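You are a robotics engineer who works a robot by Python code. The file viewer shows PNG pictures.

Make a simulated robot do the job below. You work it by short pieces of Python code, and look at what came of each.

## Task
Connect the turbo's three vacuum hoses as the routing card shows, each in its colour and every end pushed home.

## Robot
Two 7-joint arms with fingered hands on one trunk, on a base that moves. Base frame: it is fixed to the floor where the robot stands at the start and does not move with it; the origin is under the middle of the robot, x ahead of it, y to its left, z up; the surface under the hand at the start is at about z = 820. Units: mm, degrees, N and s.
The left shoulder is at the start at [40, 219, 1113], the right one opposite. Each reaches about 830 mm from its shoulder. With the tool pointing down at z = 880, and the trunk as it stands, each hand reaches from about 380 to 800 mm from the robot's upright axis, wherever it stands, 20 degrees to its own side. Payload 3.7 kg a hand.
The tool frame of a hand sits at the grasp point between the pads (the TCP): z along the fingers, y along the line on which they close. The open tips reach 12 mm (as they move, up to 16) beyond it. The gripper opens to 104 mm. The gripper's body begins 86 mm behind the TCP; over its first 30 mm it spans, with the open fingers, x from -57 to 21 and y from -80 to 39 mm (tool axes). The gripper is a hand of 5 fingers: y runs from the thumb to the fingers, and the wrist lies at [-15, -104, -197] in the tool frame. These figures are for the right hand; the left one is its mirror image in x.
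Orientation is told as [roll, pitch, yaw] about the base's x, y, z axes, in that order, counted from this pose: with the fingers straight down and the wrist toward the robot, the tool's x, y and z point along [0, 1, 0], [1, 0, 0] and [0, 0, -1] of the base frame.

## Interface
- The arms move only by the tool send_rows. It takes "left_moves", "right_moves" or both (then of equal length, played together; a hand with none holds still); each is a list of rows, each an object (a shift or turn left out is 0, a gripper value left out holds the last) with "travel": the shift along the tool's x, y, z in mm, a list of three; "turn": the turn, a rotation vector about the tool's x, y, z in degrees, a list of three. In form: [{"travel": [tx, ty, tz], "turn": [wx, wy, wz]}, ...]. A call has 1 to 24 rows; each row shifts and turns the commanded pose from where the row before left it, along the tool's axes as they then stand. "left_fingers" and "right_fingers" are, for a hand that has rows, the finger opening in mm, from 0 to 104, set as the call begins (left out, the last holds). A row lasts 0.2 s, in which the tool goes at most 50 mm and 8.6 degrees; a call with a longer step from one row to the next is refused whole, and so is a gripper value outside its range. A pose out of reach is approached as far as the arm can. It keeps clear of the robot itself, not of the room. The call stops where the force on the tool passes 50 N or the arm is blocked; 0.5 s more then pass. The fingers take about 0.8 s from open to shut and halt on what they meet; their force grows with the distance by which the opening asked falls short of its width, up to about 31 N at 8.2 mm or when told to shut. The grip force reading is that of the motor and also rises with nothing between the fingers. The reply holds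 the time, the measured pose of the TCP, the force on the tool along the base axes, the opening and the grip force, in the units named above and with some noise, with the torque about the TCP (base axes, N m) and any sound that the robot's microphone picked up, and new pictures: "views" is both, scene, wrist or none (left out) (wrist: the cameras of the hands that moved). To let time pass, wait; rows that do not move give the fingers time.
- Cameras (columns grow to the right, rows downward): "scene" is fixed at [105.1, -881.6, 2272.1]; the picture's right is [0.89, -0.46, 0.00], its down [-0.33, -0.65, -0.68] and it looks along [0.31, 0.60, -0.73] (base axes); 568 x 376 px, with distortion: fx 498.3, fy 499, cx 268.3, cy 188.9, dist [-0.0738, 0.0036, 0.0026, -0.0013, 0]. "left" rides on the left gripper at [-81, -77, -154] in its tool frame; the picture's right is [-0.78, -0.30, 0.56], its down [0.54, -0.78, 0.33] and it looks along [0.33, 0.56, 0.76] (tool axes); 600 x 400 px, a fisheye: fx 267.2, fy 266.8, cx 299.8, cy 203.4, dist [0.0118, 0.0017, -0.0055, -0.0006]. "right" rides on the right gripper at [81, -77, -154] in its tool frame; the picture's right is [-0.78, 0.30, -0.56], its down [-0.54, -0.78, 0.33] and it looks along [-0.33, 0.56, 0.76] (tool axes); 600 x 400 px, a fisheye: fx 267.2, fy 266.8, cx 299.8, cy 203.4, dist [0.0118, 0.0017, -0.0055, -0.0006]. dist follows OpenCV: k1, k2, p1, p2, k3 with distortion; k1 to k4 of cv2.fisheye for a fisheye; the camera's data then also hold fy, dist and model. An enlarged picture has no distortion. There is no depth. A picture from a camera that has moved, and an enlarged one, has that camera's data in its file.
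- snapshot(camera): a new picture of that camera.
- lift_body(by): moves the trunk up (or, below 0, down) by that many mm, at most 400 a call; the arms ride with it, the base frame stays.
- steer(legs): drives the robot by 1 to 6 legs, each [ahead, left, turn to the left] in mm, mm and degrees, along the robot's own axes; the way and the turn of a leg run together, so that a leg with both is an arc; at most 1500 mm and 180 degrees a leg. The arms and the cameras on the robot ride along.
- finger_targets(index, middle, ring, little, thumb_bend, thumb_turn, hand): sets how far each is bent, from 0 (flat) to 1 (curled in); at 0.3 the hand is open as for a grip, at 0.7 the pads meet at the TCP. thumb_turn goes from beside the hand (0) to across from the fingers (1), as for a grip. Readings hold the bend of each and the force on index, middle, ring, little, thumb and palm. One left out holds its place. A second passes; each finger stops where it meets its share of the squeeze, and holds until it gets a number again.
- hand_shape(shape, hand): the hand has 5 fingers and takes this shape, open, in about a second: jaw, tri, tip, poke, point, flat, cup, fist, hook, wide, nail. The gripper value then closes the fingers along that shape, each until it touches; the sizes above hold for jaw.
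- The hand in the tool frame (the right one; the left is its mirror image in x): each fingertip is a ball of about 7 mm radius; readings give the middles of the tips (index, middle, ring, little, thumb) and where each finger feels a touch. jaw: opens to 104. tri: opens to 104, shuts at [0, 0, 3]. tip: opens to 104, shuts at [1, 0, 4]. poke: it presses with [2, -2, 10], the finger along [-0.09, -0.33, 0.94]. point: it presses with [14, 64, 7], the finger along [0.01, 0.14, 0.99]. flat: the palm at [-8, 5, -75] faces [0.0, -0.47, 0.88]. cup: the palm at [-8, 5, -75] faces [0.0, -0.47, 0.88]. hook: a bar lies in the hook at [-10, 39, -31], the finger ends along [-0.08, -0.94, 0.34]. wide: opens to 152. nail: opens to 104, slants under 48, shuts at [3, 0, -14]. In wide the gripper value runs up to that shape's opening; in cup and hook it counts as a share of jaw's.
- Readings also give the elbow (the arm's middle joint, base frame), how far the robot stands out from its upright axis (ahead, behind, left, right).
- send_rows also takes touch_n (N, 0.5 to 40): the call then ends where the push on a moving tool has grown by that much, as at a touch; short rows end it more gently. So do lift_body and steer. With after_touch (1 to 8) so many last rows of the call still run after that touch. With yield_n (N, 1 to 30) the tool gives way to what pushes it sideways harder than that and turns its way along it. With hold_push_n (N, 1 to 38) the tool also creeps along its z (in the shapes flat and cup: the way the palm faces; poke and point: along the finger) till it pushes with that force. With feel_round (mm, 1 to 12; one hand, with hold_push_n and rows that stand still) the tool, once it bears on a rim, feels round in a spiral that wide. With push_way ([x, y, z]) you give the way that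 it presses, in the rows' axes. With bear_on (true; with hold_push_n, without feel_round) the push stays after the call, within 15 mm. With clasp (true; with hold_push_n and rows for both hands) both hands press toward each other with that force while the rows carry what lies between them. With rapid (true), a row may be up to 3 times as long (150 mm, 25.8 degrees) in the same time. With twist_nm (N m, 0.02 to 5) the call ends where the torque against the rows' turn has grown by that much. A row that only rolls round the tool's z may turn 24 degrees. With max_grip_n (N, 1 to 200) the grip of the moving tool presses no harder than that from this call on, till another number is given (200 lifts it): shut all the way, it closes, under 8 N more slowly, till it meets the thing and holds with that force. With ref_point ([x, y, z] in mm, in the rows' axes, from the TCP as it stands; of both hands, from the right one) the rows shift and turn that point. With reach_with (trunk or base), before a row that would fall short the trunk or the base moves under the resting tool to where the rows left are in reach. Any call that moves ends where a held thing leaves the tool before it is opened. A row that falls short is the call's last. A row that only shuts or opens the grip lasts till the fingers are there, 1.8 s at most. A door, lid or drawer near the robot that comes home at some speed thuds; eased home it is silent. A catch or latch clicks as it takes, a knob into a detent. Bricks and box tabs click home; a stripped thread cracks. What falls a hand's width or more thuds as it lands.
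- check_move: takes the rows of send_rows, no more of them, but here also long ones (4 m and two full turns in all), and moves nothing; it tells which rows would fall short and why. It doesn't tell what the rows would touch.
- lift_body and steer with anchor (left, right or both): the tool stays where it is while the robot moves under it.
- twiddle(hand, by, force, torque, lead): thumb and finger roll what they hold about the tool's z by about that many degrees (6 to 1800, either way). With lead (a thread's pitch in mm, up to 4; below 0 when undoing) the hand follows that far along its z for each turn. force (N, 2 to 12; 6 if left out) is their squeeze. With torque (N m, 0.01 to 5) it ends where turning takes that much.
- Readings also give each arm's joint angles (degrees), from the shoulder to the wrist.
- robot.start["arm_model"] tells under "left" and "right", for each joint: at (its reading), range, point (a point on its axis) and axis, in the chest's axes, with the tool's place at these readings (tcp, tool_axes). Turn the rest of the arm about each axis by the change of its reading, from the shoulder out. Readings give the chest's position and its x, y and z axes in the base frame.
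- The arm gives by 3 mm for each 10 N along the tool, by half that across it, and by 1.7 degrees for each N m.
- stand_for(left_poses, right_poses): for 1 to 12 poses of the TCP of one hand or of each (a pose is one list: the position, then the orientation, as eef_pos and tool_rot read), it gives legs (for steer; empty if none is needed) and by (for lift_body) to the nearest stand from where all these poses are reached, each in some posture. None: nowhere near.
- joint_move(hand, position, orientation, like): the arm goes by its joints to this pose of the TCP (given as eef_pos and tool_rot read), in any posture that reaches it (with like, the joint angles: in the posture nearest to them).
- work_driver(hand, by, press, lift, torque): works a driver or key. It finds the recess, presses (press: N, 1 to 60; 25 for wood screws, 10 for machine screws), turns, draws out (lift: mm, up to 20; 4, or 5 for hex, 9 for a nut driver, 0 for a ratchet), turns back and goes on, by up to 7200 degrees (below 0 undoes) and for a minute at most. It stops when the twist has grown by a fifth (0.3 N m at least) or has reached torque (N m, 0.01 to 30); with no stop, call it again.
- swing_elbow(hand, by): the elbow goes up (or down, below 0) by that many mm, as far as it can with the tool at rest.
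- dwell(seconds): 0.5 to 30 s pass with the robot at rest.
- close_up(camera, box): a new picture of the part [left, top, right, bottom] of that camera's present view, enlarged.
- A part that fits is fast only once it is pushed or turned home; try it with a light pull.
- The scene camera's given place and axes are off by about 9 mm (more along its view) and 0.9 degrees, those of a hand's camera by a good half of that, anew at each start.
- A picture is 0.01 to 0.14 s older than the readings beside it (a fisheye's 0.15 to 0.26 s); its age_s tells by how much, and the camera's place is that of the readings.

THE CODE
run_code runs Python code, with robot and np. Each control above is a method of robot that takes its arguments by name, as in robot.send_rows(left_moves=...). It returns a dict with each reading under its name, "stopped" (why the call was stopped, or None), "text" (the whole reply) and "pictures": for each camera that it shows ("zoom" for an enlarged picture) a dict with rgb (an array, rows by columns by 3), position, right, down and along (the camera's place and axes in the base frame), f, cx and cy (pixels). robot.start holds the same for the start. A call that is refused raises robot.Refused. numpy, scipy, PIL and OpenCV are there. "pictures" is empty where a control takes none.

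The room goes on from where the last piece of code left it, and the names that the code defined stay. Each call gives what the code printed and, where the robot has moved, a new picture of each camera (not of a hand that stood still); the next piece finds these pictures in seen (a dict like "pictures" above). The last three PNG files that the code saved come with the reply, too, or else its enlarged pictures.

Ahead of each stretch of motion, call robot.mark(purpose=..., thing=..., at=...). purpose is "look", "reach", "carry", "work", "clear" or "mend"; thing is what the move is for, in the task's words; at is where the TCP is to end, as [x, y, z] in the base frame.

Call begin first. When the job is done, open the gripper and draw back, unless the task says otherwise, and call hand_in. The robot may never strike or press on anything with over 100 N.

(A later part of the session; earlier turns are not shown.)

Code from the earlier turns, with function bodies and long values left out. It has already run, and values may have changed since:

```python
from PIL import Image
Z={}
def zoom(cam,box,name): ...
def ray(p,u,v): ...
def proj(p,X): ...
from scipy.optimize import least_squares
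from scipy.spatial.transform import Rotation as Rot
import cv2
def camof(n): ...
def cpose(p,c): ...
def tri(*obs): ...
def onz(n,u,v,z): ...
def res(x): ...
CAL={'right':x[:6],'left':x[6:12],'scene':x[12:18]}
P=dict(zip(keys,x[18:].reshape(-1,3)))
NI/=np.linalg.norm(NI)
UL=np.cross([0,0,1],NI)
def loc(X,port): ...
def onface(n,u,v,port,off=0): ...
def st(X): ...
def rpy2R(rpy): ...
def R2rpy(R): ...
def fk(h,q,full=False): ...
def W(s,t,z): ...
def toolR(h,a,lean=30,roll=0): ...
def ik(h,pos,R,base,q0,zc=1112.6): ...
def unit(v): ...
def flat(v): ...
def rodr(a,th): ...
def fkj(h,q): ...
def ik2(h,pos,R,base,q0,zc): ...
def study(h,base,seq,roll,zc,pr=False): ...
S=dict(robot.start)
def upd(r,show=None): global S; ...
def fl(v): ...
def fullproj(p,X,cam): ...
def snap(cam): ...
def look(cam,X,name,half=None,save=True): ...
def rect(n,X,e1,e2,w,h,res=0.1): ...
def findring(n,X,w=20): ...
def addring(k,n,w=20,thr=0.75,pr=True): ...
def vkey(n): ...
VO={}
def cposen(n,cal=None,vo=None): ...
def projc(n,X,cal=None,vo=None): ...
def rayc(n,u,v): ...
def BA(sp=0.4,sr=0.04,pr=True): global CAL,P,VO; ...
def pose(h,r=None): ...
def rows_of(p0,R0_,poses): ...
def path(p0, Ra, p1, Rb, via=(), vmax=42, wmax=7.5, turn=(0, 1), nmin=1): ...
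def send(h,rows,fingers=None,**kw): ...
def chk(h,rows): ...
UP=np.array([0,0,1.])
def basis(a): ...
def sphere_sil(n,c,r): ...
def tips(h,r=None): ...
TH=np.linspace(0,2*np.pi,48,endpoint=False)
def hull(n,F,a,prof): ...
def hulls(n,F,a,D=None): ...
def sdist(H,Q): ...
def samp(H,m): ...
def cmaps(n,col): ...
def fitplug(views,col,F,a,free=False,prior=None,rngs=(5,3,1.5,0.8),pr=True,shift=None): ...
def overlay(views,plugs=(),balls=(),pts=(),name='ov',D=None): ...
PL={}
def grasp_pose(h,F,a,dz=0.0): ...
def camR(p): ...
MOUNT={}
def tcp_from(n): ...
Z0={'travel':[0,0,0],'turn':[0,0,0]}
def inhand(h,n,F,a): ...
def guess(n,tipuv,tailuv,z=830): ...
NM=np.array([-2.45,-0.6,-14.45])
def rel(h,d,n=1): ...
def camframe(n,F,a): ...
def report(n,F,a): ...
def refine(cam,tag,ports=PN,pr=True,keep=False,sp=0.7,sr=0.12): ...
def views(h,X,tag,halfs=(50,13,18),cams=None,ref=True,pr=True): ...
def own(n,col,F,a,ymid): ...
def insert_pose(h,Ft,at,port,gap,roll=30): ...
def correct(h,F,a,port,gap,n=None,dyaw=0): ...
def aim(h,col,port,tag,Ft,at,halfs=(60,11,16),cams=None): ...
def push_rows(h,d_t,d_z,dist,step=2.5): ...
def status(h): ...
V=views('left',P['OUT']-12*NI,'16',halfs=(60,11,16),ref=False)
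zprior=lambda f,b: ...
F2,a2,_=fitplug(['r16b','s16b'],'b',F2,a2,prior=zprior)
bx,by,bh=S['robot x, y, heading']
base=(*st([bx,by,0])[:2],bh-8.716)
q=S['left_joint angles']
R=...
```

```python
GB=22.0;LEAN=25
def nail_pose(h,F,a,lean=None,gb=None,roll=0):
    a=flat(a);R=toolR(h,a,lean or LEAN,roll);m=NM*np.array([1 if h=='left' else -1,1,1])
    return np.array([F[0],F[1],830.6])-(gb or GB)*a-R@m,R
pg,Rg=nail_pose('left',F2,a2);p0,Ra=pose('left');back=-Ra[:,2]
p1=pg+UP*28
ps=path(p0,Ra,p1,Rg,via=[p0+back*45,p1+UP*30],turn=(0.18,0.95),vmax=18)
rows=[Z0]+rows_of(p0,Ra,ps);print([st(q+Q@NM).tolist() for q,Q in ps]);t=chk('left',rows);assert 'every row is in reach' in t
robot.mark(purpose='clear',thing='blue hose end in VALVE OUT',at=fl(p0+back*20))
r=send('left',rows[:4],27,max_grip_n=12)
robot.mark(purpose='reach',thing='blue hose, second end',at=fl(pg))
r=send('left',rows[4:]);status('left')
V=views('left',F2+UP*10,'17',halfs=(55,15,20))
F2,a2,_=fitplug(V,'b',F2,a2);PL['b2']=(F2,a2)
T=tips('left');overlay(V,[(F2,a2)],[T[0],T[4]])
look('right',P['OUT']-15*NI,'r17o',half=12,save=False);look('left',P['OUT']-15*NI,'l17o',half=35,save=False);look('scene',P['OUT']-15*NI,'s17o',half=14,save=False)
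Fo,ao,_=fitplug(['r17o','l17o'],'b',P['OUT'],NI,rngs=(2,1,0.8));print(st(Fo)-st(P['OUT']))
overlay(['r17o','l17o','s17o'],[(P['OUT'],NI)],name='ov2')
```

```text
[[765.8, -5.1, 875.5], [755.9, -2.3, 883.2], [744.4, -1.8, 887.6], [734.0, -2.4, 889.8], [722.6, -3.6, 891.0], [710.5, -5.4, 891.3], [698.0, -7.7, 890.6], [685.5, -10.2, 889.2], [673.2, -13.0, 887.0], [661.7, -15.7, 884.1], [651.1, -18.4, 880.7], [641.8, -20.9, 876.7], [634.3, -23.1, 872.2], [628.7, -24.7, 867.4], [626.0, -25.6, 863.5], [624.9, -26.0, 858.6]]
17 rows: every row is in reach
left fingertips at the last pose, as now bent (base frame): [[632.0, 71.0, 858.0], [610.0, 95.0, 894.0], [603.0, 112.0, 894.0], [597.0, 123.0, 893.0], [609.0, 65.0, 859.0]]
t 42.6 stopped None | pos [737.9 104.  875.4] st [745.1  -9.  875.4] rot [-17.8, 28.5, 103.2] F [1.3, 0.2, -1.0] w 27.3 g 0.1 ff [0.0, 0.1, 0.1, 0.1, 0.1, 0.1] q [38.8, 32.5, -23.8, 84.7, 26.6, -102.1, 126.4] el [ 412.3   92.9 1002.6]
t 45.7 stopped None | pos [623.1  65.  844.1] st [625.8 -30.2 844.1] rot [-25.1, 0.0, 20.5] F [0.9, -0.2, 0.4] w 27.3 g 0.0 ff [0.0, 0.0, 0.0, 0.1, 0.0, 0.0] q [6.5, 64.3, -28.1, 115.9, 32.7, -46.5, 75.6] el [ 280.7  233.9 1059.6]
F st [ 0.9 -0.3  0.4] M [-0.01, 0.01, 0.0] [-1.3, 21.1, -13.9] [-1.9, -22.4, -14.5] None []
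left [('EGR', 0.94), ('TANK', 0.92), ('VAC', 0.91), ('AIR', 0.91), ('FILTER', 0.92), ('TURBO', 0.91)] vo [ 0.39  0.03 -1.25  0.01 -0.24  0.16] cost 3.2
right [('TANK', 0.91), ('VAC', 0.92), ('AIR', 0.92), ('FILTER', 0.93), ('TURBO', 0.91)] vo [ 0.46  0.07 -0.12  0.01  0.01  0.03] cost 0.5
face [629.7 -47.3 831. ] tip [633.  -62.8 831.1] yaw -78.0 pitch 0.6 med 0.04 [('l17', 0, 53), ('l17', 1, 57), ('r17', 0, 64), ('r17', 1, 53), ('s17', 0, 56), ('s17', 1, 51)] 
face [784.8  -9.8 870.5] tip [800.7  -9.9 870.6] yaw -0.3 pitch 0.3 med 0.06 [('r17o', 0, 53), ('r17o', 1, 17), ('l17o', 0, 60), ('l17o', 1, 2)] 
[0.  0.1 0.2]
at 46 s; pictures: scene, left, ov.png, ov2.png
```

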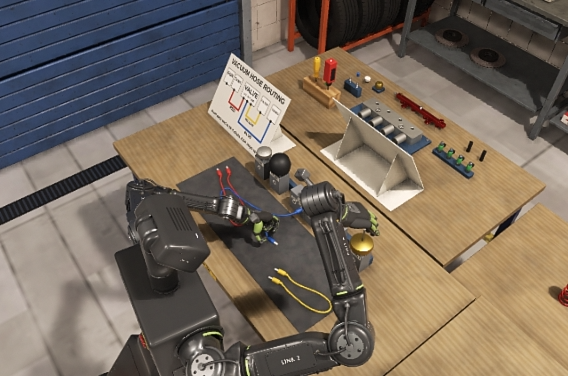

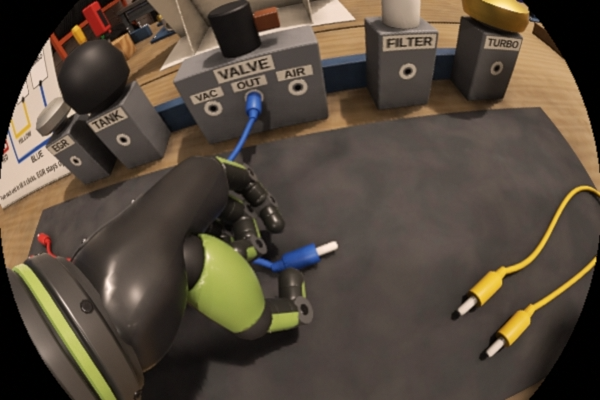

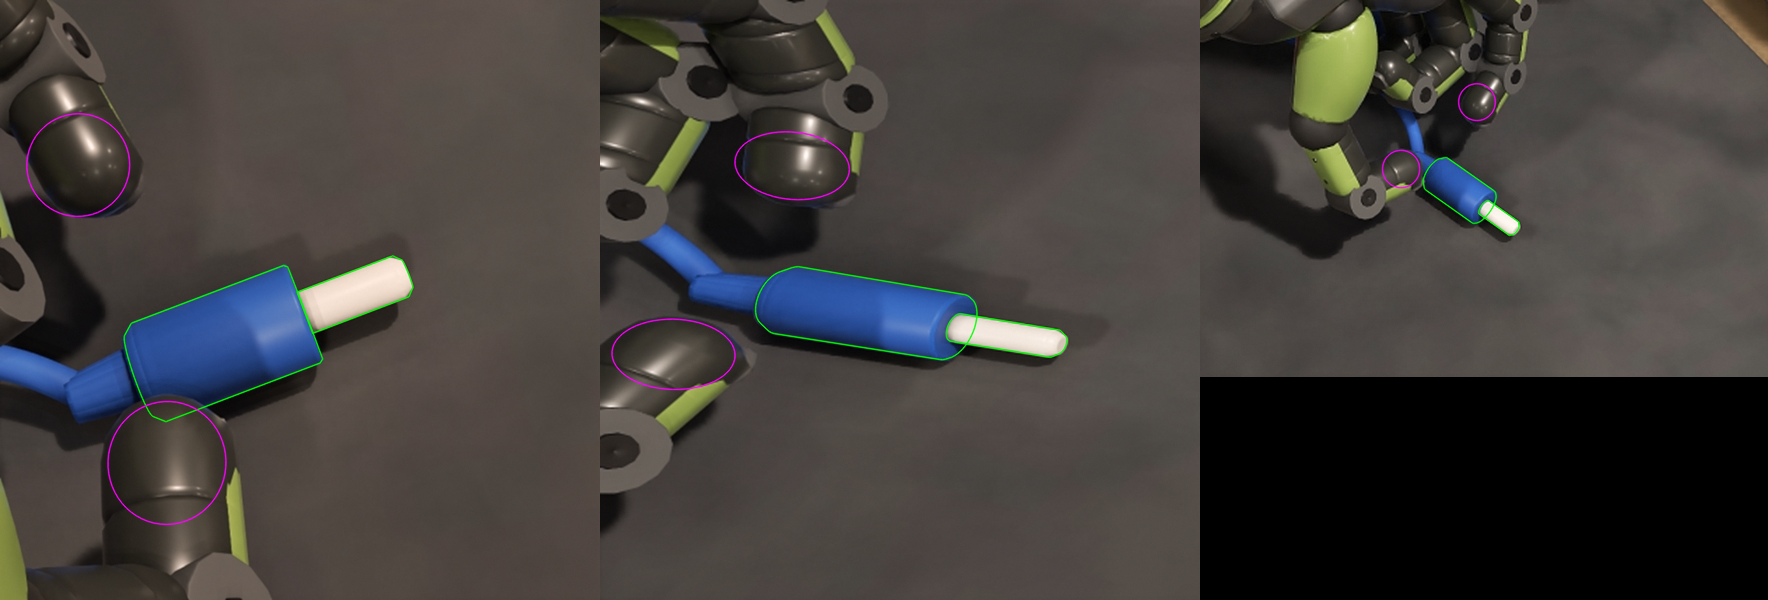

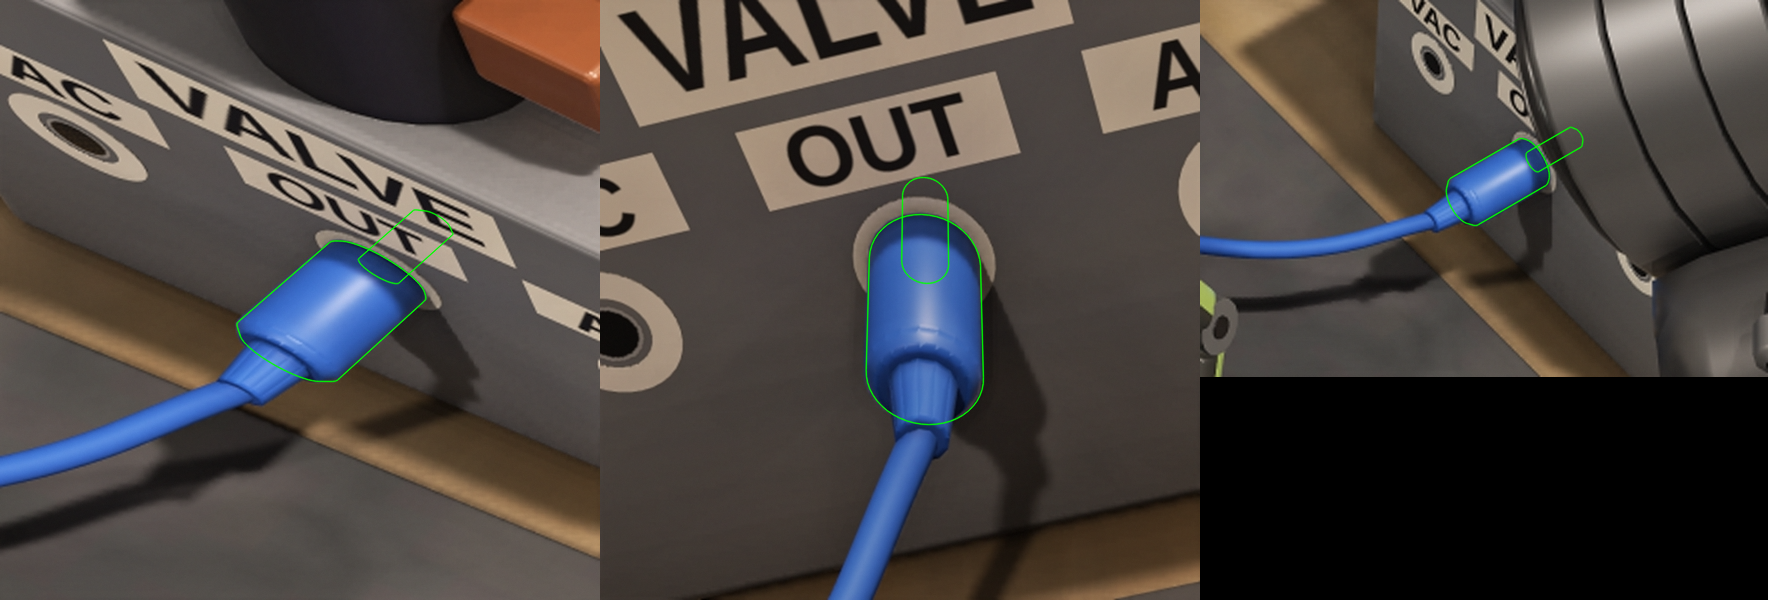

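```python
def tcp_true(n):
    o,R=cposen(n);h=camof(n);c=CAL[h];Rm=MOUNT[h][1]@Rot.from_rotvec(np.radians(c[3:])).as_matrix();om=np.array([-81 if h=='left' else 81,-77,-154])+MOUNT[h][1]@c[:3]
    Rt=R@Rm.T;return o-Rt@om,Rt
NM=np.array([-2.7,-0.8,-14.5]);GB=21.5
def descend(h,n,F,a,lean=None,gb=None,roll=0):
    pg,Rg=nail_pose(h,F,a,lean,gb,roll);p0,Ra=tcp_true(n);print('true - read',st(p0-pose(h)[0]))
    rows=rows_of(p0,Ra,path(p0,Ra,pg-UP*0.3,Rg,via=[pg+UP*18,pg+UP*10],vmax=8,turn=(0,0.5)))
    r=send(h,rows,touch_n=2.5);status(h);print([st(t) for t in tips(h)[[0,4]]]);return r
r=descend('left','l17',F2,a2)
V=views('left',F2-10*a2,'18',halfs=(50,12,16))
F2,a2,_=fitplug(V,'b',F2,a2);report('l18',F2,a2)
T=tips('left');overlay(V,[(F2,a2)],[T[0],T[4]])
```

```text
true - read [-0.9 -0.4  0.6]
t 47.8 stopped stopped in row 6 (left hand): the force on the tool changed by as much as was asked; the commanded pose now lies on the row's line, as far along as the tool got | pos [625.3  67.4 817.5] st [628.3 -28.1 817.5] rot [-25.1, -0.1, 20.4] F [-1.3, -0.1, 1.7] w 27.3 g 0.1 ff [0.0, 0.1, 0.1, 0.0, 1.0, 0.0] q [6.4, 62.0, -30.6, 111.8, 29.9, -43.1, 75.4] el [ 281.   226.4 1046.4]
F st [-1.3  0.1  1.7] M [-0.01, -0.02, -0.02] [-1.3, 21.1, -13.9] [-1.9, -22.4, -14.5] [None, None, None, None, [2.8, -23.6, -7.0]] []
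[array([648. , -19.2, 830.7]), array([605.4, -28.3, 831.4])]
left [('EGR', 0.95), ('TANK', 0.92), ('VAC', 0.91), ('AIR', 0.91), ('FILTER', 0.92), ('TURBO', 0.92)] vo [ 0.45  0.27 -0.65 -0.    0.04 -0.01] cost 0.7
right [('TANK', 0.91), ('VAC', 0.92), ('AIR', 0.93), ('FILTER', 0.93), ('TURBO', 0.92)] vo [ 0.54  0.06 -0.14  0.01  0.02  0.04] cost 0.6
face [633.6 -47.1 831. ] tip [638.  -62.3 831.1] yaw -73.5 pitch 0.4 med 0.08 [('l18', 0, 61), ('l18', 1, 56), ('r18', 0, 64), ('r18', 1, 54), ('s18', 0, 56), ('s18', 1, 51)] 
   in tool: face [-21.48   2.38  -3.63] axis [-0.91  0.08  0.41] lean 24.5 tip [-35.98   3.68   3.  ]
at 48 s; pictures: scene, left, ov.png
```

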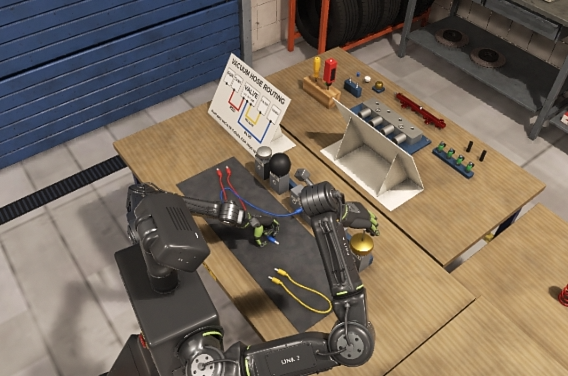

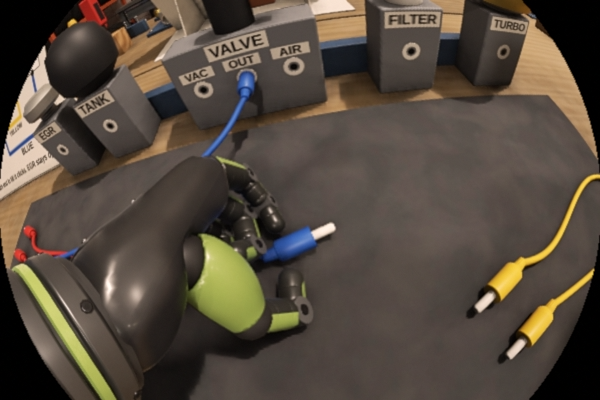

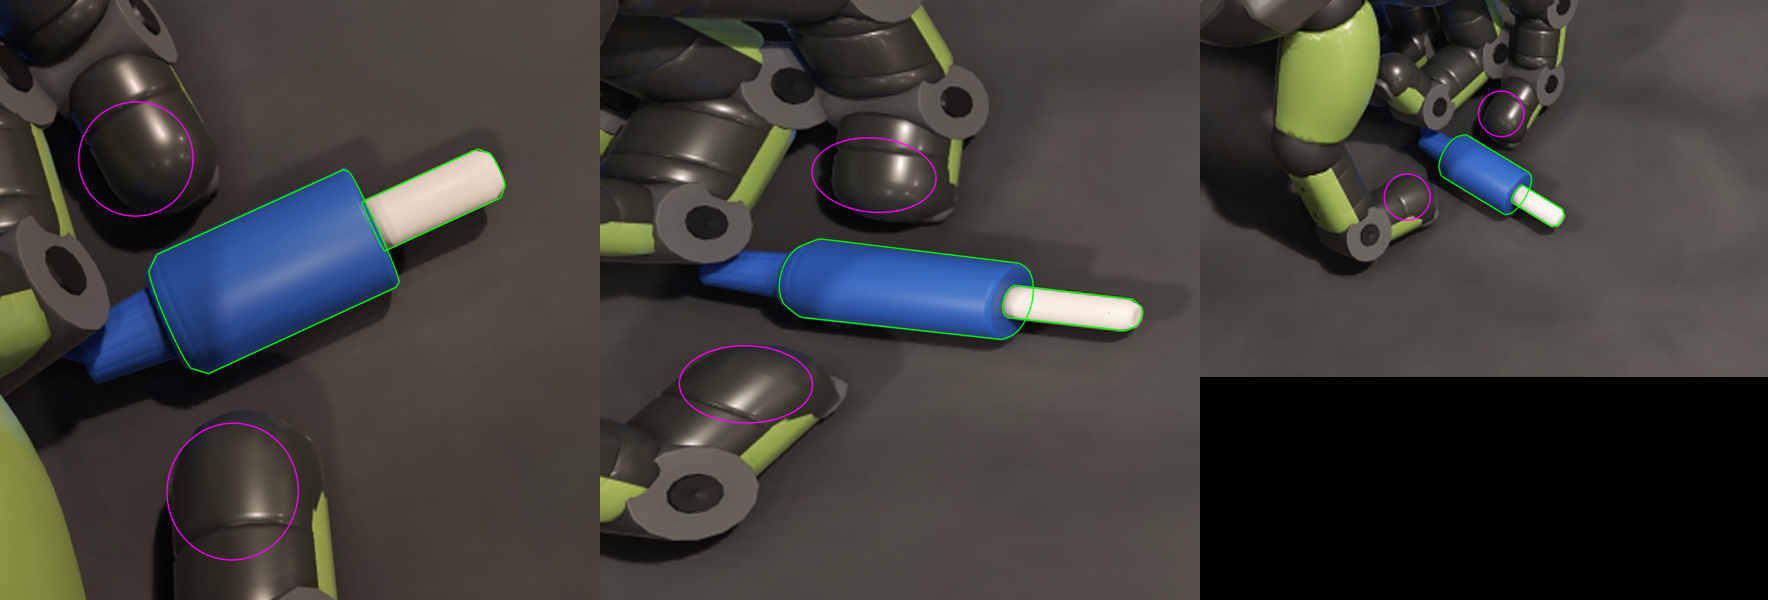

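```python
r=send('left',[Z0],0,max_grip_n=7);status('left')
V=views('left',F2-10*a2,'19',halfs=(50,12,16))
F,a,_=fitplug(V,'b',F2,a2);Ft,at=report('l19',F,a)
T=tips('left');overlay(V,[(F,a)],[T[0],T[4]])
look('scene',W(650,-60,830),'s19c',half=90)
```

```text
t 49.1 stopped None | pos [624.8  67.1 817.2] st [627.8 -28.4 817.2] rot [-25.1, -0.1, 20.4] F [0.2, 1.6, 0.1] w 9.4 g 7.2 ff [5.9, 0.0, 0.0, 0.0, 6.1, 0.0] q [6.2, 62.0, -30.6, 112.0, 29.7, -43.2, 75.5] el [ 281.   226.4 1046.4]
F st [0.4 1.6 0.1] M [0.04, -0.02, 0.01] [-3.1, 11.2, -12.6] [-3.4, -13.9, -15.4] [[-3.1, 6.2, -13.8], None, None, None, [-2.3, -8.8, -13.4]] []
left [('EGR', 0.95), ('TANK', 0.92), ('VAC', 0.91), ('AIR', 0.91), ('FILTER', 0.92), ('TURBO', 0.92)] vo [ 0.47  0.4  -1.6  -0.    0.06 -0.02] cost 2.1
right [('TANK', 0.91), ('VAC', 0.93), ('AIR', 0.93), ('FILTER', 0.93), ('TURBO', 0.92)] vo [ 0.74  0.15 -0.26  0.   -0.    0.03] cost 0.9
face [629.3 -48.1 831.5] tip [632.8 -63.5 832. ] yaw -77.1 pitch 1.9 med 0.10 [('l19', 0, 51), ('l19', 1, 56), ('r19', 0, 56), ('r19', 1, 52), ('s19', 0, 44), ('s19', 1, 51)] 
   in tool: face [-21.53  -0.73  -3.68] axis [-0.92  0.02  0.39] lean 23.1 tip [-36.25  -0.43   2.59]
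at 49 s; pictures: scene, left, ov.png, s19c.png
```

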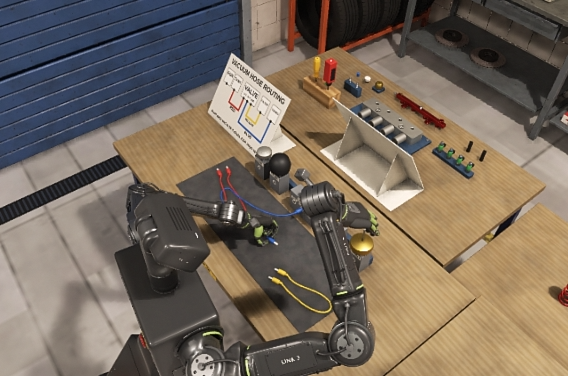

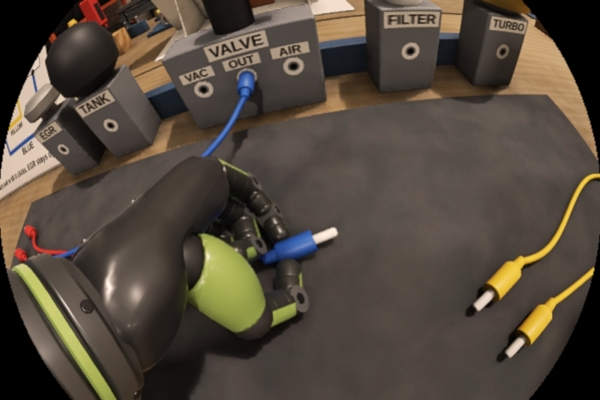

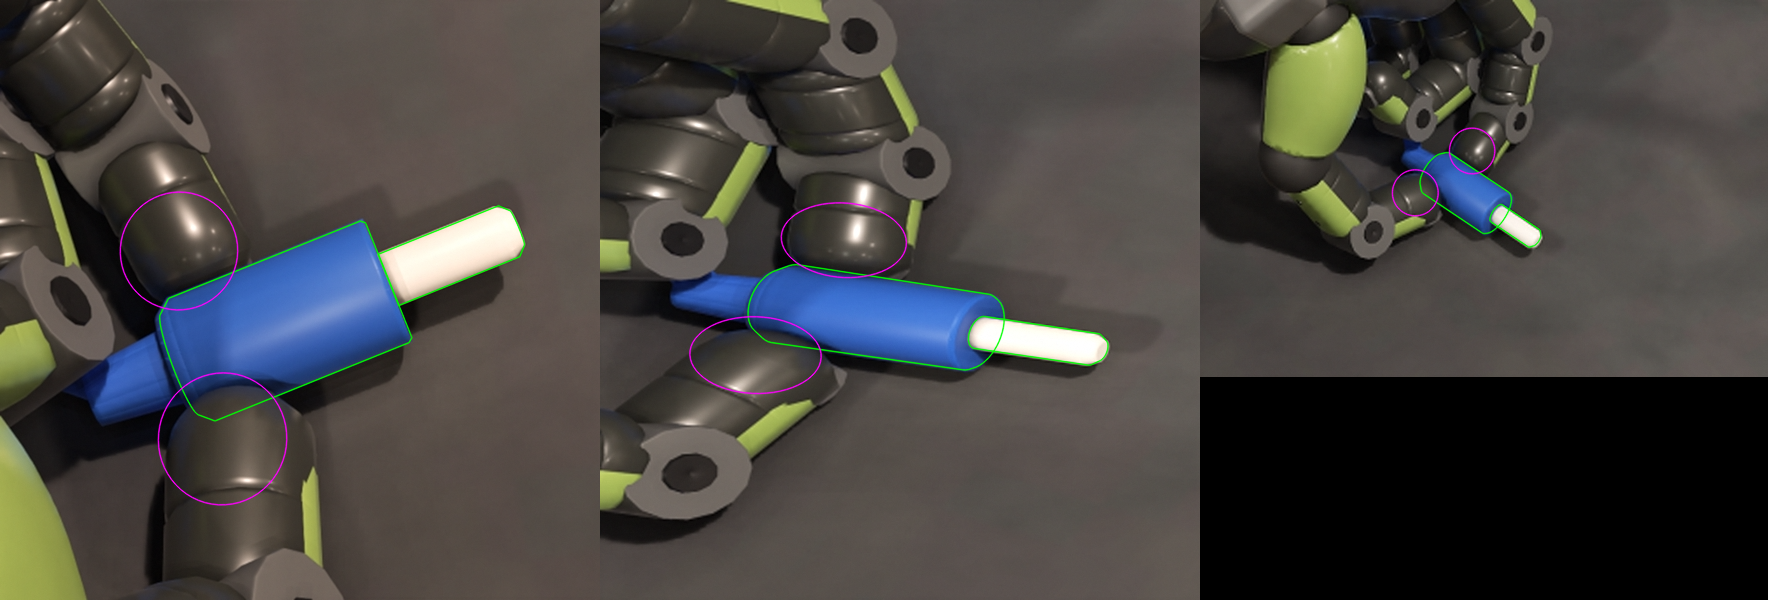

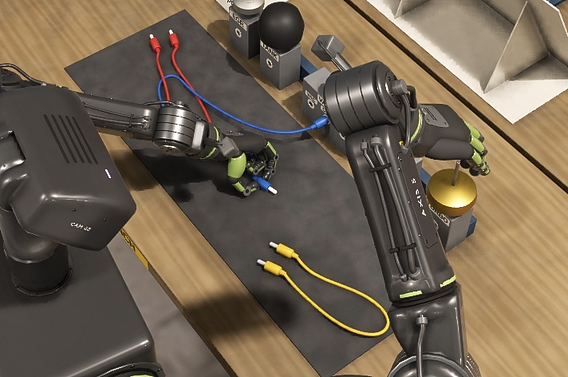

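```python
def insert_pose2(h,Ft,at,port,gap,roll,ant=0):
    p,R=insert_pose(h,Ft,at,port,gap,roll);m=NM*np.array([1 if h=='left' else -1,1,1]);c=p+R@m
    Q=rodr(UP,np.radians(ant));R2=Q@R
    return c-R2@m,R2,R2.T@(p+R@Ft-(c-R2@m)),R2.T@NI
p1,R1,Fte,ate=insert_pose2('left',Ft,at,'TURBO',14,48,5)
p0,Ra=tcp_true('l19');ps=path(p0,Ra,p1,R1,via=[p0+UP*70,p1-NI*75+UP*15+UL*15],turn=(0.2,0.97),vmax=26)
rows=rows_of(p0,Ra,ps);print([st(q+Q@NM).tolist() for q,Q in ps]);t=chk('left',rows)
assert 'every row is in reach' in t
robot.mark(purpose='carry',thing='blue hose end to TURBO',at=fl(p1))
r=send('left',rows+[Z0],max_grip_n=12);status('left')
p,R=pose('left');V=views('left',p+R@(Fte+8*ate),'20',halfs=(60,14,20))
overlay(V,[(p+R@Fte,R@ate)],pts=[P['TURBO']])
```

```text
[[625.0, -28.2, 841.7], [626.6, -38.5, 856.5], [630.0, -57.2, 867.9], [633.4, -73.2, 873.8], [637.4, -91.6, 878.4], [642.2, -111.9, 881.9], [647.7, -133.4, 884.2], [653.8, -155.7, 885.5], [660.7, -178.0, 885.9], [668.3, -199.8, 885.6], [676.6, -220.5, 884.5], [685.6, -239.5, 882.9], [695.3, -256.2, 880.8], [705.9, -270.0, 878.3], [717.1, -280.4, 875.5], [726.1, -285.5, 873.4], [733.4, -287.8, 871.8]]
17 rows: every row is in reach
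left fingertips at the last pose, as now bent (base frame): [[769.0, -164.0, 862.0], [742.0, -158.0, 893.0], [724.0, -164.0, 895.0], [712.0, -167.0, 896.0], [772.0, -180.0, 882.0]]
t 53.6 stopped None | pos [ 775.7 -180.9  861.4] st [ 739.3 -296.4  861.4] rot [-24.5, 48.3, 101.8] F [0.7, -0.2, 0.2] w 7.3 g 12.5 ff [12.0, 0.0, 0.0, 0.0, 11.9, 0.0] q [39.7, 3.2, -31.1, 78.4, 15.7, -91.1, 149.2] el [421.5 -64.5 970.2]
F st [ 0.7 -0.3  0.2] M [0.0, 0.01, -0.04] [-2.8, 10.4, -13.1] [-3.4, -13.4, -15.9] [[-2.5, 5.9, -13.7], None, None, None, [-2.7, -9.2, -13.3]] []
left [('FILTER', 0.95), ('TURBO', 0.84)] vo [-0.34  1.63 -0.8  -0.05 -0.04  0.08] cost 2.6
right [('TANK', 0.91), ('VAC', 0.92), ('AIR', 0.92), ('FILTER', 0.93), ('TURBO', 0.95)] vo [-0.18  0.24  0.17 -0.09 -0.   -0.08] cost 0.8
at 54 s; pictures: scene, left, ov.png
```

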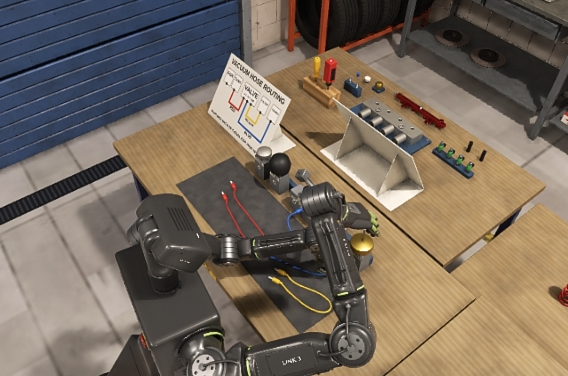

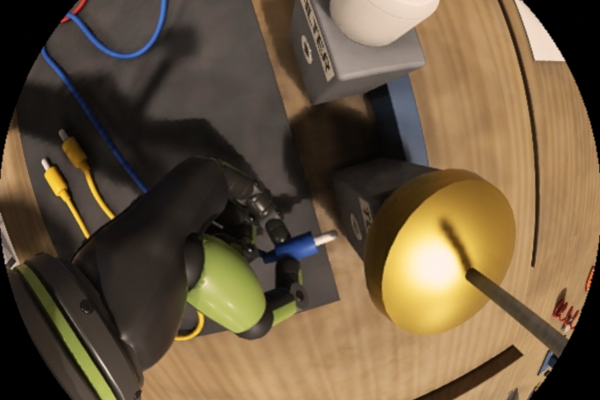

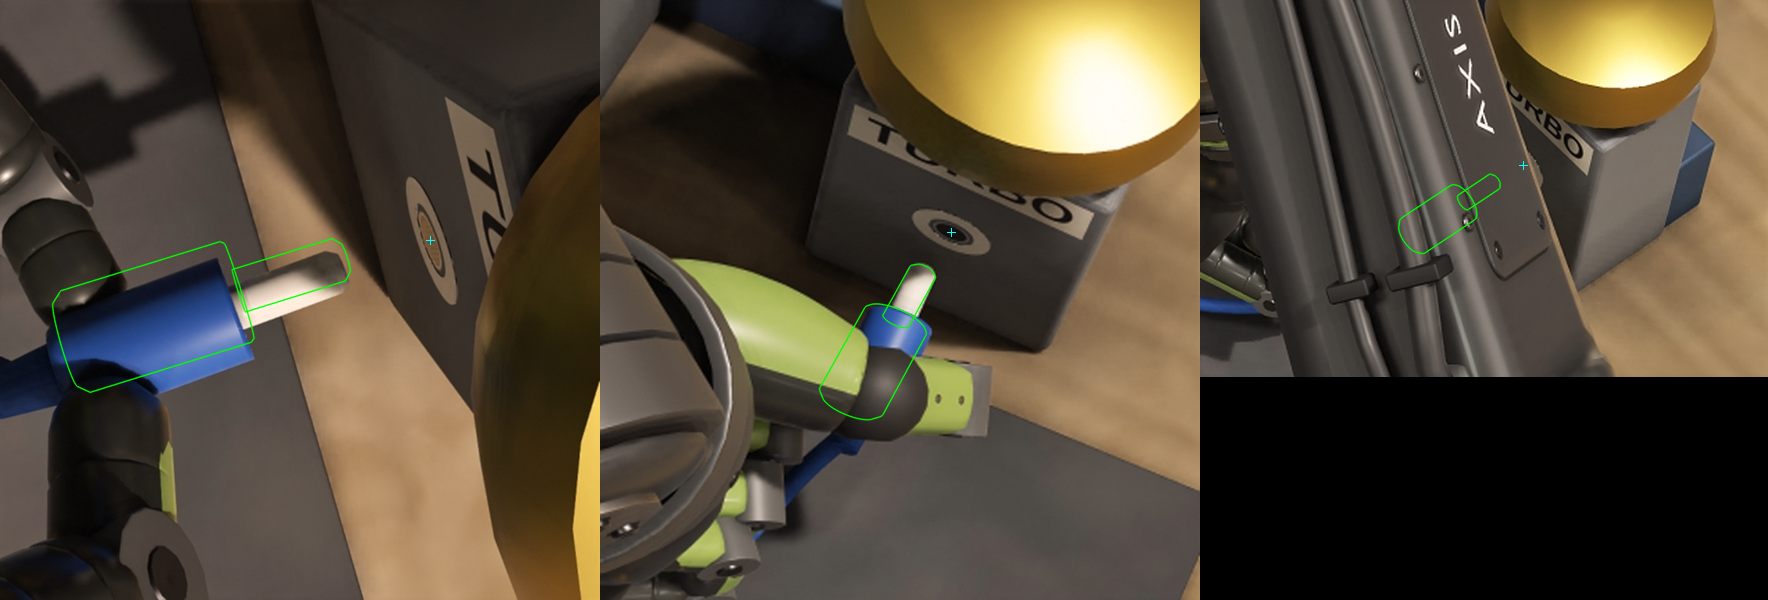

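```python
p,R=tcp_true('l20')
look('right',p+R@(Fte+10*ate),'r20',half=9,save=False)
V=['l20','r20']
F,a,_=fitplug(V,'b',p+R@Ft,R@at);print('tip - port',st(F+16*a)-st(P['TURBO']));Ft2,at2=report('l20',F,a)
overlay(V,[(F,a)],pts=[P['TURBO']])
```

```text
face [ 755.6 -289.7  873.2] tip [ 771.4 -288.7  873.6] yaw 3.3 pitch 1.2 med 0.05 [('l20', 0, 38), ('l20', 1, 24), ('r20', 0, 18), ('r20', 1, 48)] 
tip - port [-13.4   1.3   3.2]
   in tool: face [-21.59  -1.77  -3.74] axis [-0.92 -0.02  0.4 ] lean 23.5 tip [-36.26  -2.02   2.64]
at 54 s; pictures: ov.png
```

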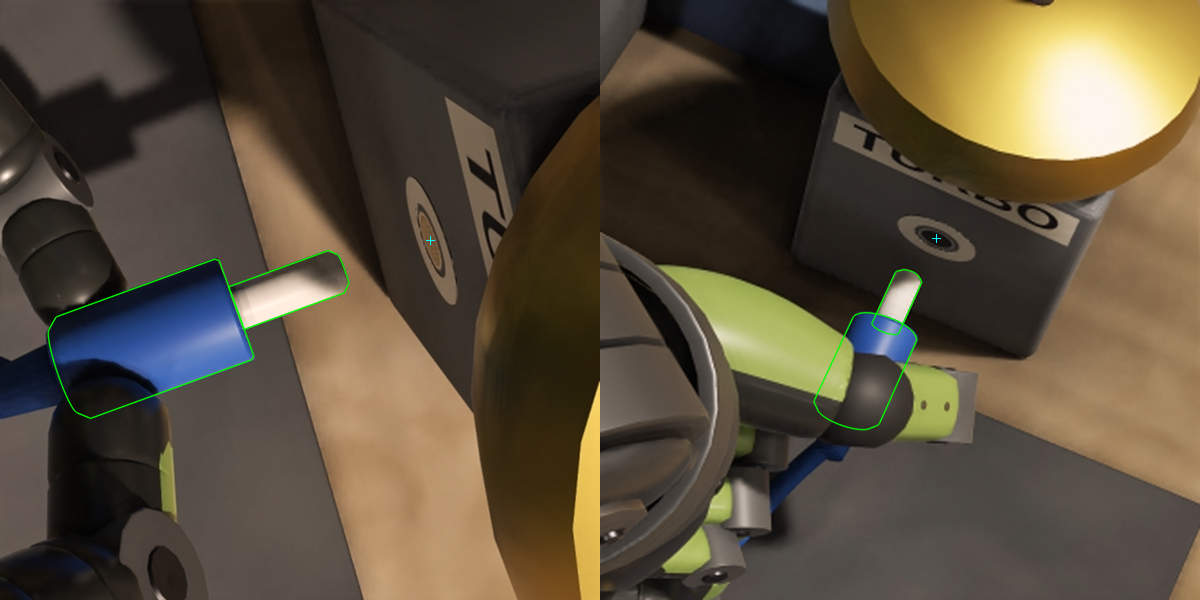

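```python
def correct(h,n,F,a,port,gap,nrows=None):
    p,R=tcp_true(n);tip=F+16*a;c=np.cross(a,NI);Q=Rot.from_rotvec(unit(c)*np.arcsin(np.linalg.norm(c))).as_matrix()
    p1=P[port]-NI*gap+Q@(p-tip)
    k=nrows or max(2,int(np.ceil(max(np.linalg.norm(p1-p)/5,np.degrees(np.linalg.norm(c))/3))))
    return rows_of(p,R,path(p,R,p1,Q@R,vmax=1e3,wmax=1e3,nmin=k))
def aim(h,col,port,tag,Ft,at,halfs=(60,9,14),cams=None,use=None):
    p,R=pose(h);V=views(h,p+R@(Ft+10*at),tag,halfs=halfs,cams=cams)
    p,R=tcp_true(V[0]);F,a=p+R@Ft,R@at;print('by hand pose: tip - port',st(F+16*a)-st(P[port]))
    F,a,_=fitplug([V[i] for i in use] if use else V,col,F,a,rngs=(3,1.5,0.8,0.6));print('tip - port',st(F+16*a)-st(P[port]));Ft,at=report(V[0],F,a)
    overlay(V,[(F,a)],pts=[P[port]]);return F,a,Ft,at,V
Ft,at=Ft2,at2
r=send('left',correct('left','l20',F,a,'TURBO',4.5)+[Z0]);status('left')
F,a,Ft2,at2,V=aim('left','b','TURBO','21',Ft,at,cams=['left','right'])
```

```text
t 54.5 stopped None | pos [ 783.3 -178.3  858.5] st [ 747.2 -294.9  858.5] rot [-22.6, 48.2, 100.0] F [-0.6, 0.3, 0.6] w 7.3 g 11.7 ff [12.0, 0.0, 0.0, 0.0, 11.8, 0.0] q [41.6, 3.5, -30.4, 74.7, 18.5, -89.9, 144.6] el [428.7 -67.  975.8]
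F st [-0.5  0.4  0.6] M [0.01, -0.01, -0.03] [-2.8, 10.4, -13.1] [-3.4, -13.4, -15.9] [[-3.0, 5.5, -12.5], None, None, None, [-1.6, -9.2, -14.3]] []
left no rings
right [('TANK', 0.91), ('VAC', 0.92), ('AIR', 0.92), ('TURBO', 0.86)] vo [-0.29  0.17  0.25 -0.08  0.01 -0.07] cost 0.7
by hand pose: tip - port [-2.6  2.3 -1.1]
face [ 766.2 -287.5  869.8] tip [ 782.  -287.   870.8] yaw 1.7 pitch 3.7 med 0.06 [('l21', 0, 38), ('l21', 1, 20), ('r21', 0, 12), ('r21', 1, 26)] 
tip - port [-2.8  3.   0.5]
   in tool: face [-21.63  -2.    -4.39] axis [-0.94 -0.04  0.34] lean 19.9 tip [-36.66  -2.69   1.05]
at 55 s; pictures: scene, left, ov.png
```

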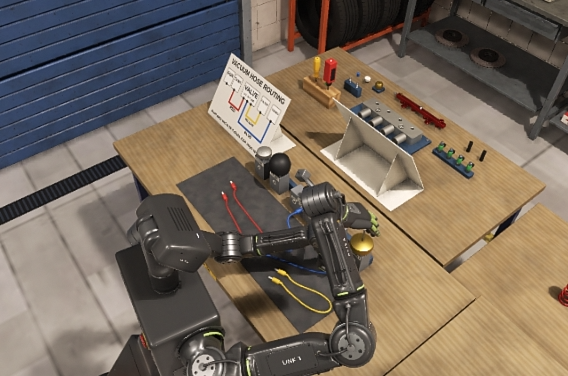

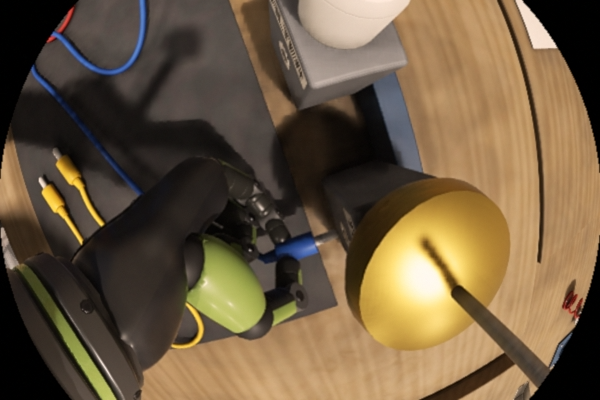

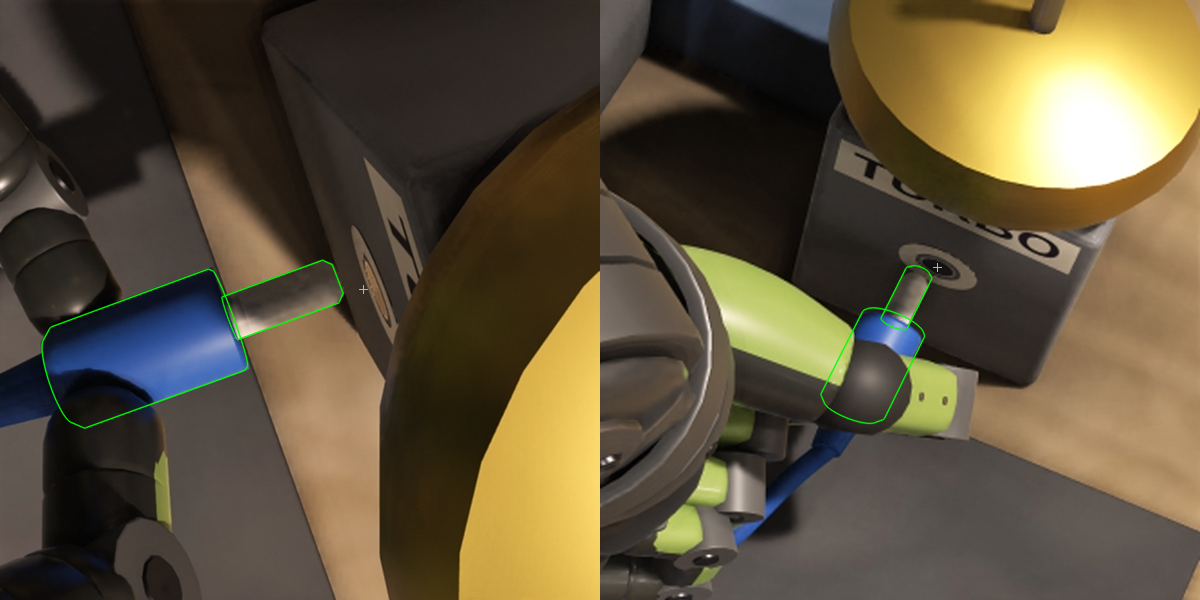

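```python
def tie(n,k,q,sp=0.9,sr=0.12):
    v=vkey(n);p=Z[n]
    def res(x):
        o,R=cposen(n,None,{v:x});d=(P[k]-o)@R
        return np.r_[(d[0]/d[2]-(q[0]-p['cx'])/p['f'])/4e-4,(d[1]/d[2]-(q[1]-p['cy'])/p['f'])/4e-4,x[:3]/sp,x[3:]/sr]
    VO[v]=least_squares(res,np.zeros(6)).x;print('vo',VO[v])
def ringcurve(n,k,r): return projc(n,P[k]+r*(np.outer(np.cos(TH),UL)+np.outer(np.sin(TH),UP)))
def showring(n,k,name='ring',s=3):
    c=projc(n,P[k]).astype(int);im=cv2.resize(Z[n]['rgb'],None,fx=s,fy=s,interpolation=cv2.INTER_CUBIC)
    for r in (9.5,3.7): cv2.polylines(im,[np.round(((ringcurve(n,k,r)+.5)*s-.5)*16).astype(np.int32)],True,(0,255,0),1,cv2.LINE_AA,4)
    Image.fromarray(im[max(0,(c[1]-80)*s):(c[1]+80)*s,max(0,(c[0]-100)*s):(c[0]+60)*s]).save(name+'.png')
tie('l21','TURBO',(374,277));showring('l21','TURBO');showring('r21','TURBO','ring2')
p,R=tcp_true('l21');F,a=p+R@Ft,R@at;print('by hand pose',st(F+16*a)-st(P['TURBO']),st(a*100))
def handprior(n,Ft,at,sp=0.6,sa=0.02):
    def f(F,a):
        g,b=camframe(n,F,a);return np.r_[(g-Ft)/sp,(b-at)/sa]
    return f
F,a,_=fitplug(V,'b',F,a,rngs=(2,1,0.6),prior=handprior('l21',Ft,at));print(st(F+16*a)-st(P['TURBO']));report('l21',F,a)
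overlay(V,[(F,a)],pts=[P['TURBO']])
```

```text
vo [-1.29  1.41  0.06 -0.08 -0.07  0.02]
by hand pose [-4.6  1.3 -0.9] [100.    0.1   0.1]
face [ 764.2 -287.7  871.7] tip [ 779.9 -287.1  873. ] yaw 2.2 pitch 4.8 med 0.08 [('l21', 0, 39), ('l21', 1, 20), ('r21', 0, 14), ('r21', 1, 27)] 
[-4.9  2.9  2.6]
   in tool: face [-22.25  -2.73  -5.94] axis [-0.95 -0.05  0.32] lean 18.7 tip [-37.38  -3.58  -0.8 ]
at 55 s; pictures: ring.png, ring2.png, ov.png
```

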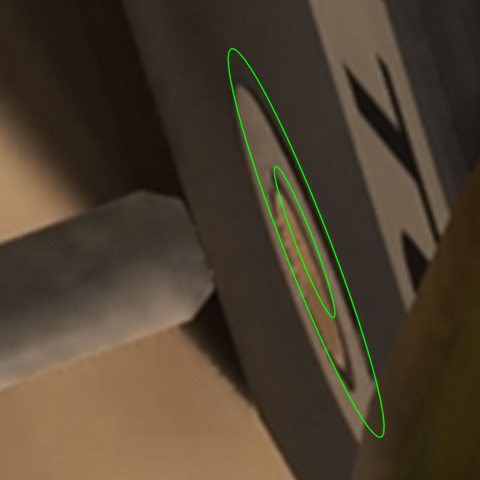

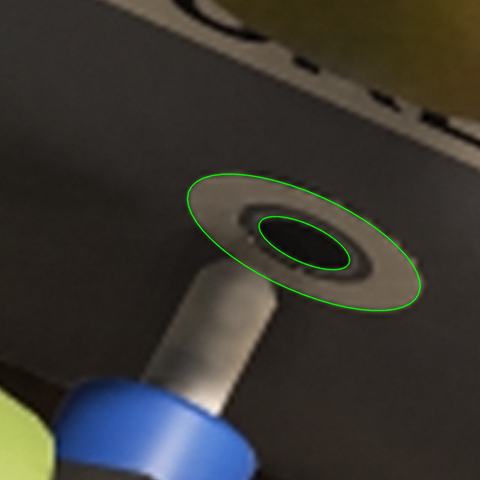

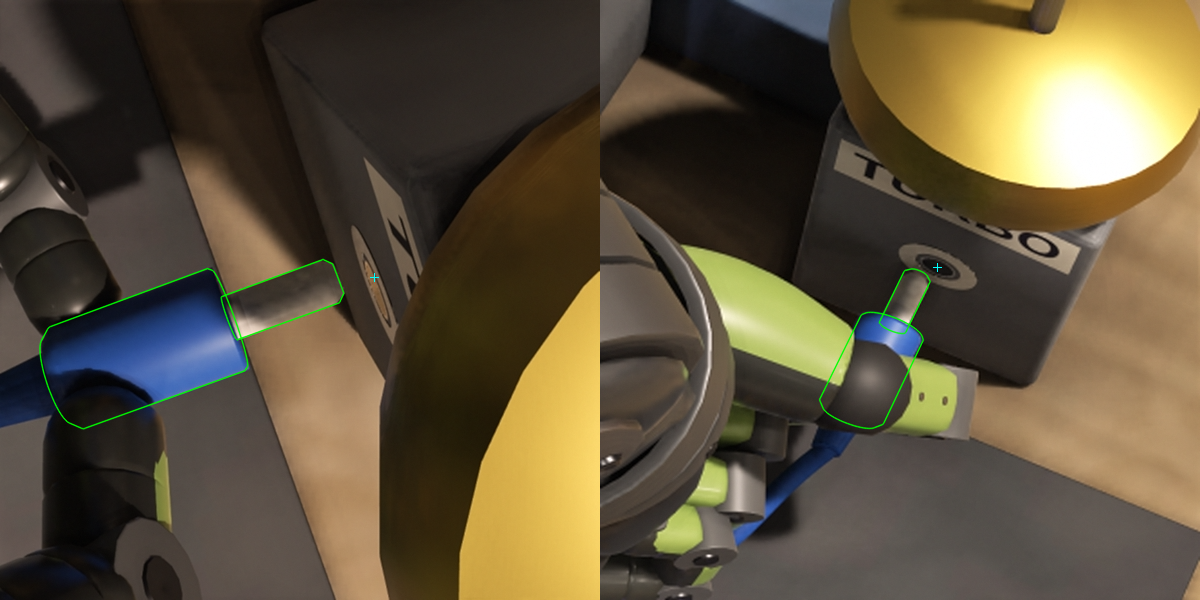

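```python
tie('l21','TURBO',(376.3,290.3));showring('l21','TURBO')
p,R=tcp_true('l21');F,a=p+R@Ft,R@at;print('by hand pose',st(F+16*a)-st(P['TURBO']),st(a*100))
F,a,_=fitplug(V,'b',F,a,rngs=(2,1,0.6),prior=handprior('l21',Ft,at));print(st(F+16*a)-st(P['TURBO']));report('l21',F,a)
overlay(V,[(F,a)],pts=[P['TURBO']])
```

```text
vo [-1.53 -0.13  0.29  0.01 -0.08  0.01]
by hand pose [-4.2  2.9 -1.6] [100.    0.1   0.1]
face [ 764.7 -287.2  868.5] tip [ 780.6 -287.1  868.7] yaw 0.2 pitch 0.5 med 0.05 [('l21', 0, 37), ('l21', 1, 22), ('r21', 0, 14), ('r21', 1, 33)] 
[-4.3  2.9 -1.7]
   in tool: face [-21.45  -1.63  -3.56] axis [-0.92 -0.02  0.39] lean 23.1 tip [-36.17  -1.96   2.71]
at 55 s; pictures: ring.png, ov.png
```

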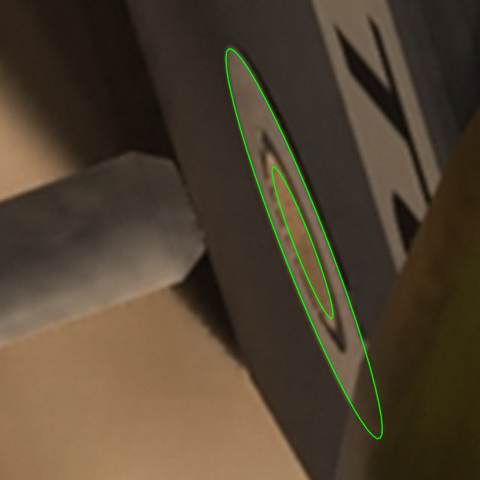

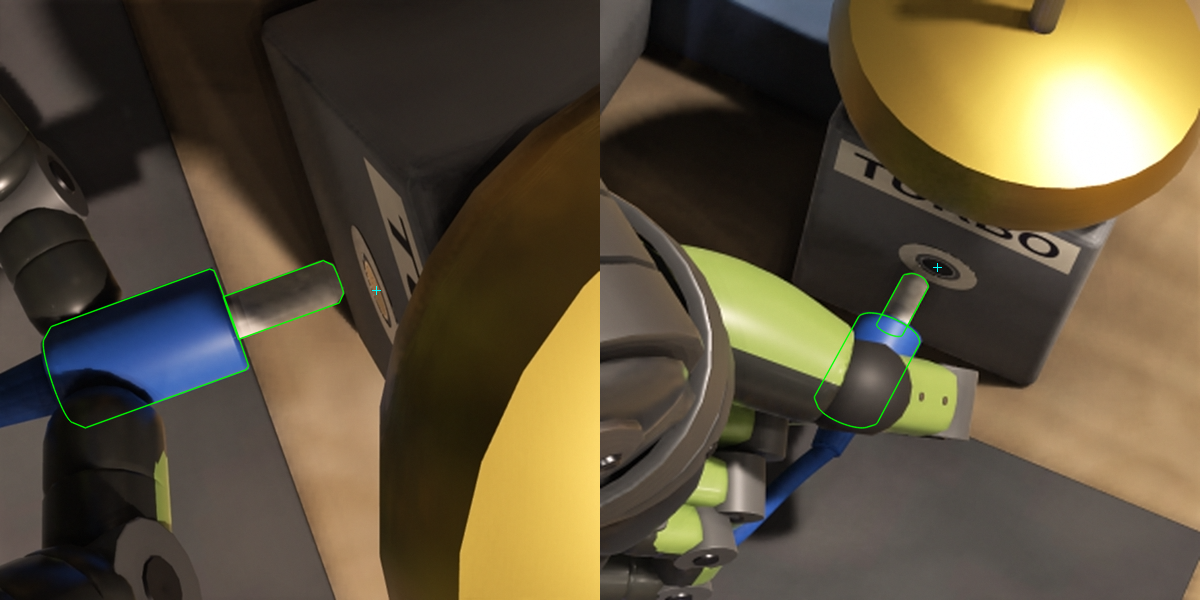

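```python
robot.mark(purpose='work',thing='push blue hose end into TURBO',at=fl(pose('left')[0]+NI*20))
s0=st(pose('left')[0])
r=send('left',rel('left',NI*0.8-UL*2.9+UP*1.7)+rel('left',NI*1.2)+rel('left',NI*15,6),touch_n=4);status('left');print('went',st(pose('left')[0])-s0)
V=views('left',P['TURBO']-10*NI,'22',halfs=(60,9,14),cams=['left','right'])
p,R=tcp_true('l22');F,a=p+R@Ft,R@at;print('by hand pose',st(F+16*a)-st(P['TURBO']))
overlay(V,[(F,a)],pts=[P['TURBO']])
```

```text
t 56.6 stopped stopped in row 8 (left hand): the force on the tool changed by as much as was asked; the commanded pose now lies on the row's line, as far along as the tool got | pos [ 796.2 -178.5  859.8] st [ 760.  -297.1  859.8] rot [-22.8, 48.2, 100.0] F [2.7, 0.7, -0.6] w 7.4 g 12.4 ff [12.2, 0.0, 0.0, 0.1, 11.4, 0.0] q [43.4, 2.6, -29.9, 71.2, 18.5, -88.6, 143.6] el [433.8 -69.3 984.8]
F st [ 2.8  0.3 -0.6] M [-0.01, 0.03, -0.06] [-2.8, 10.4, -13.1] [-2.9, -13.3, -15.1] [[-3.2, 5.4, -12.9], None, None, None, [-3.2, -7.4, -13.5]] []
went [12.8 -2.2  1.3]
left no rings
right [('TANK', 0.91), ('VAC', 0.93), ('AIR', 0.93)] vo [ 0.23 -0.02  0.11  0.01  0.08  0.01] cost 0.4
by hand pose [ 7.7 -0.5  0.7]
at 57 s; pictures: scene, left, ov.png
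```

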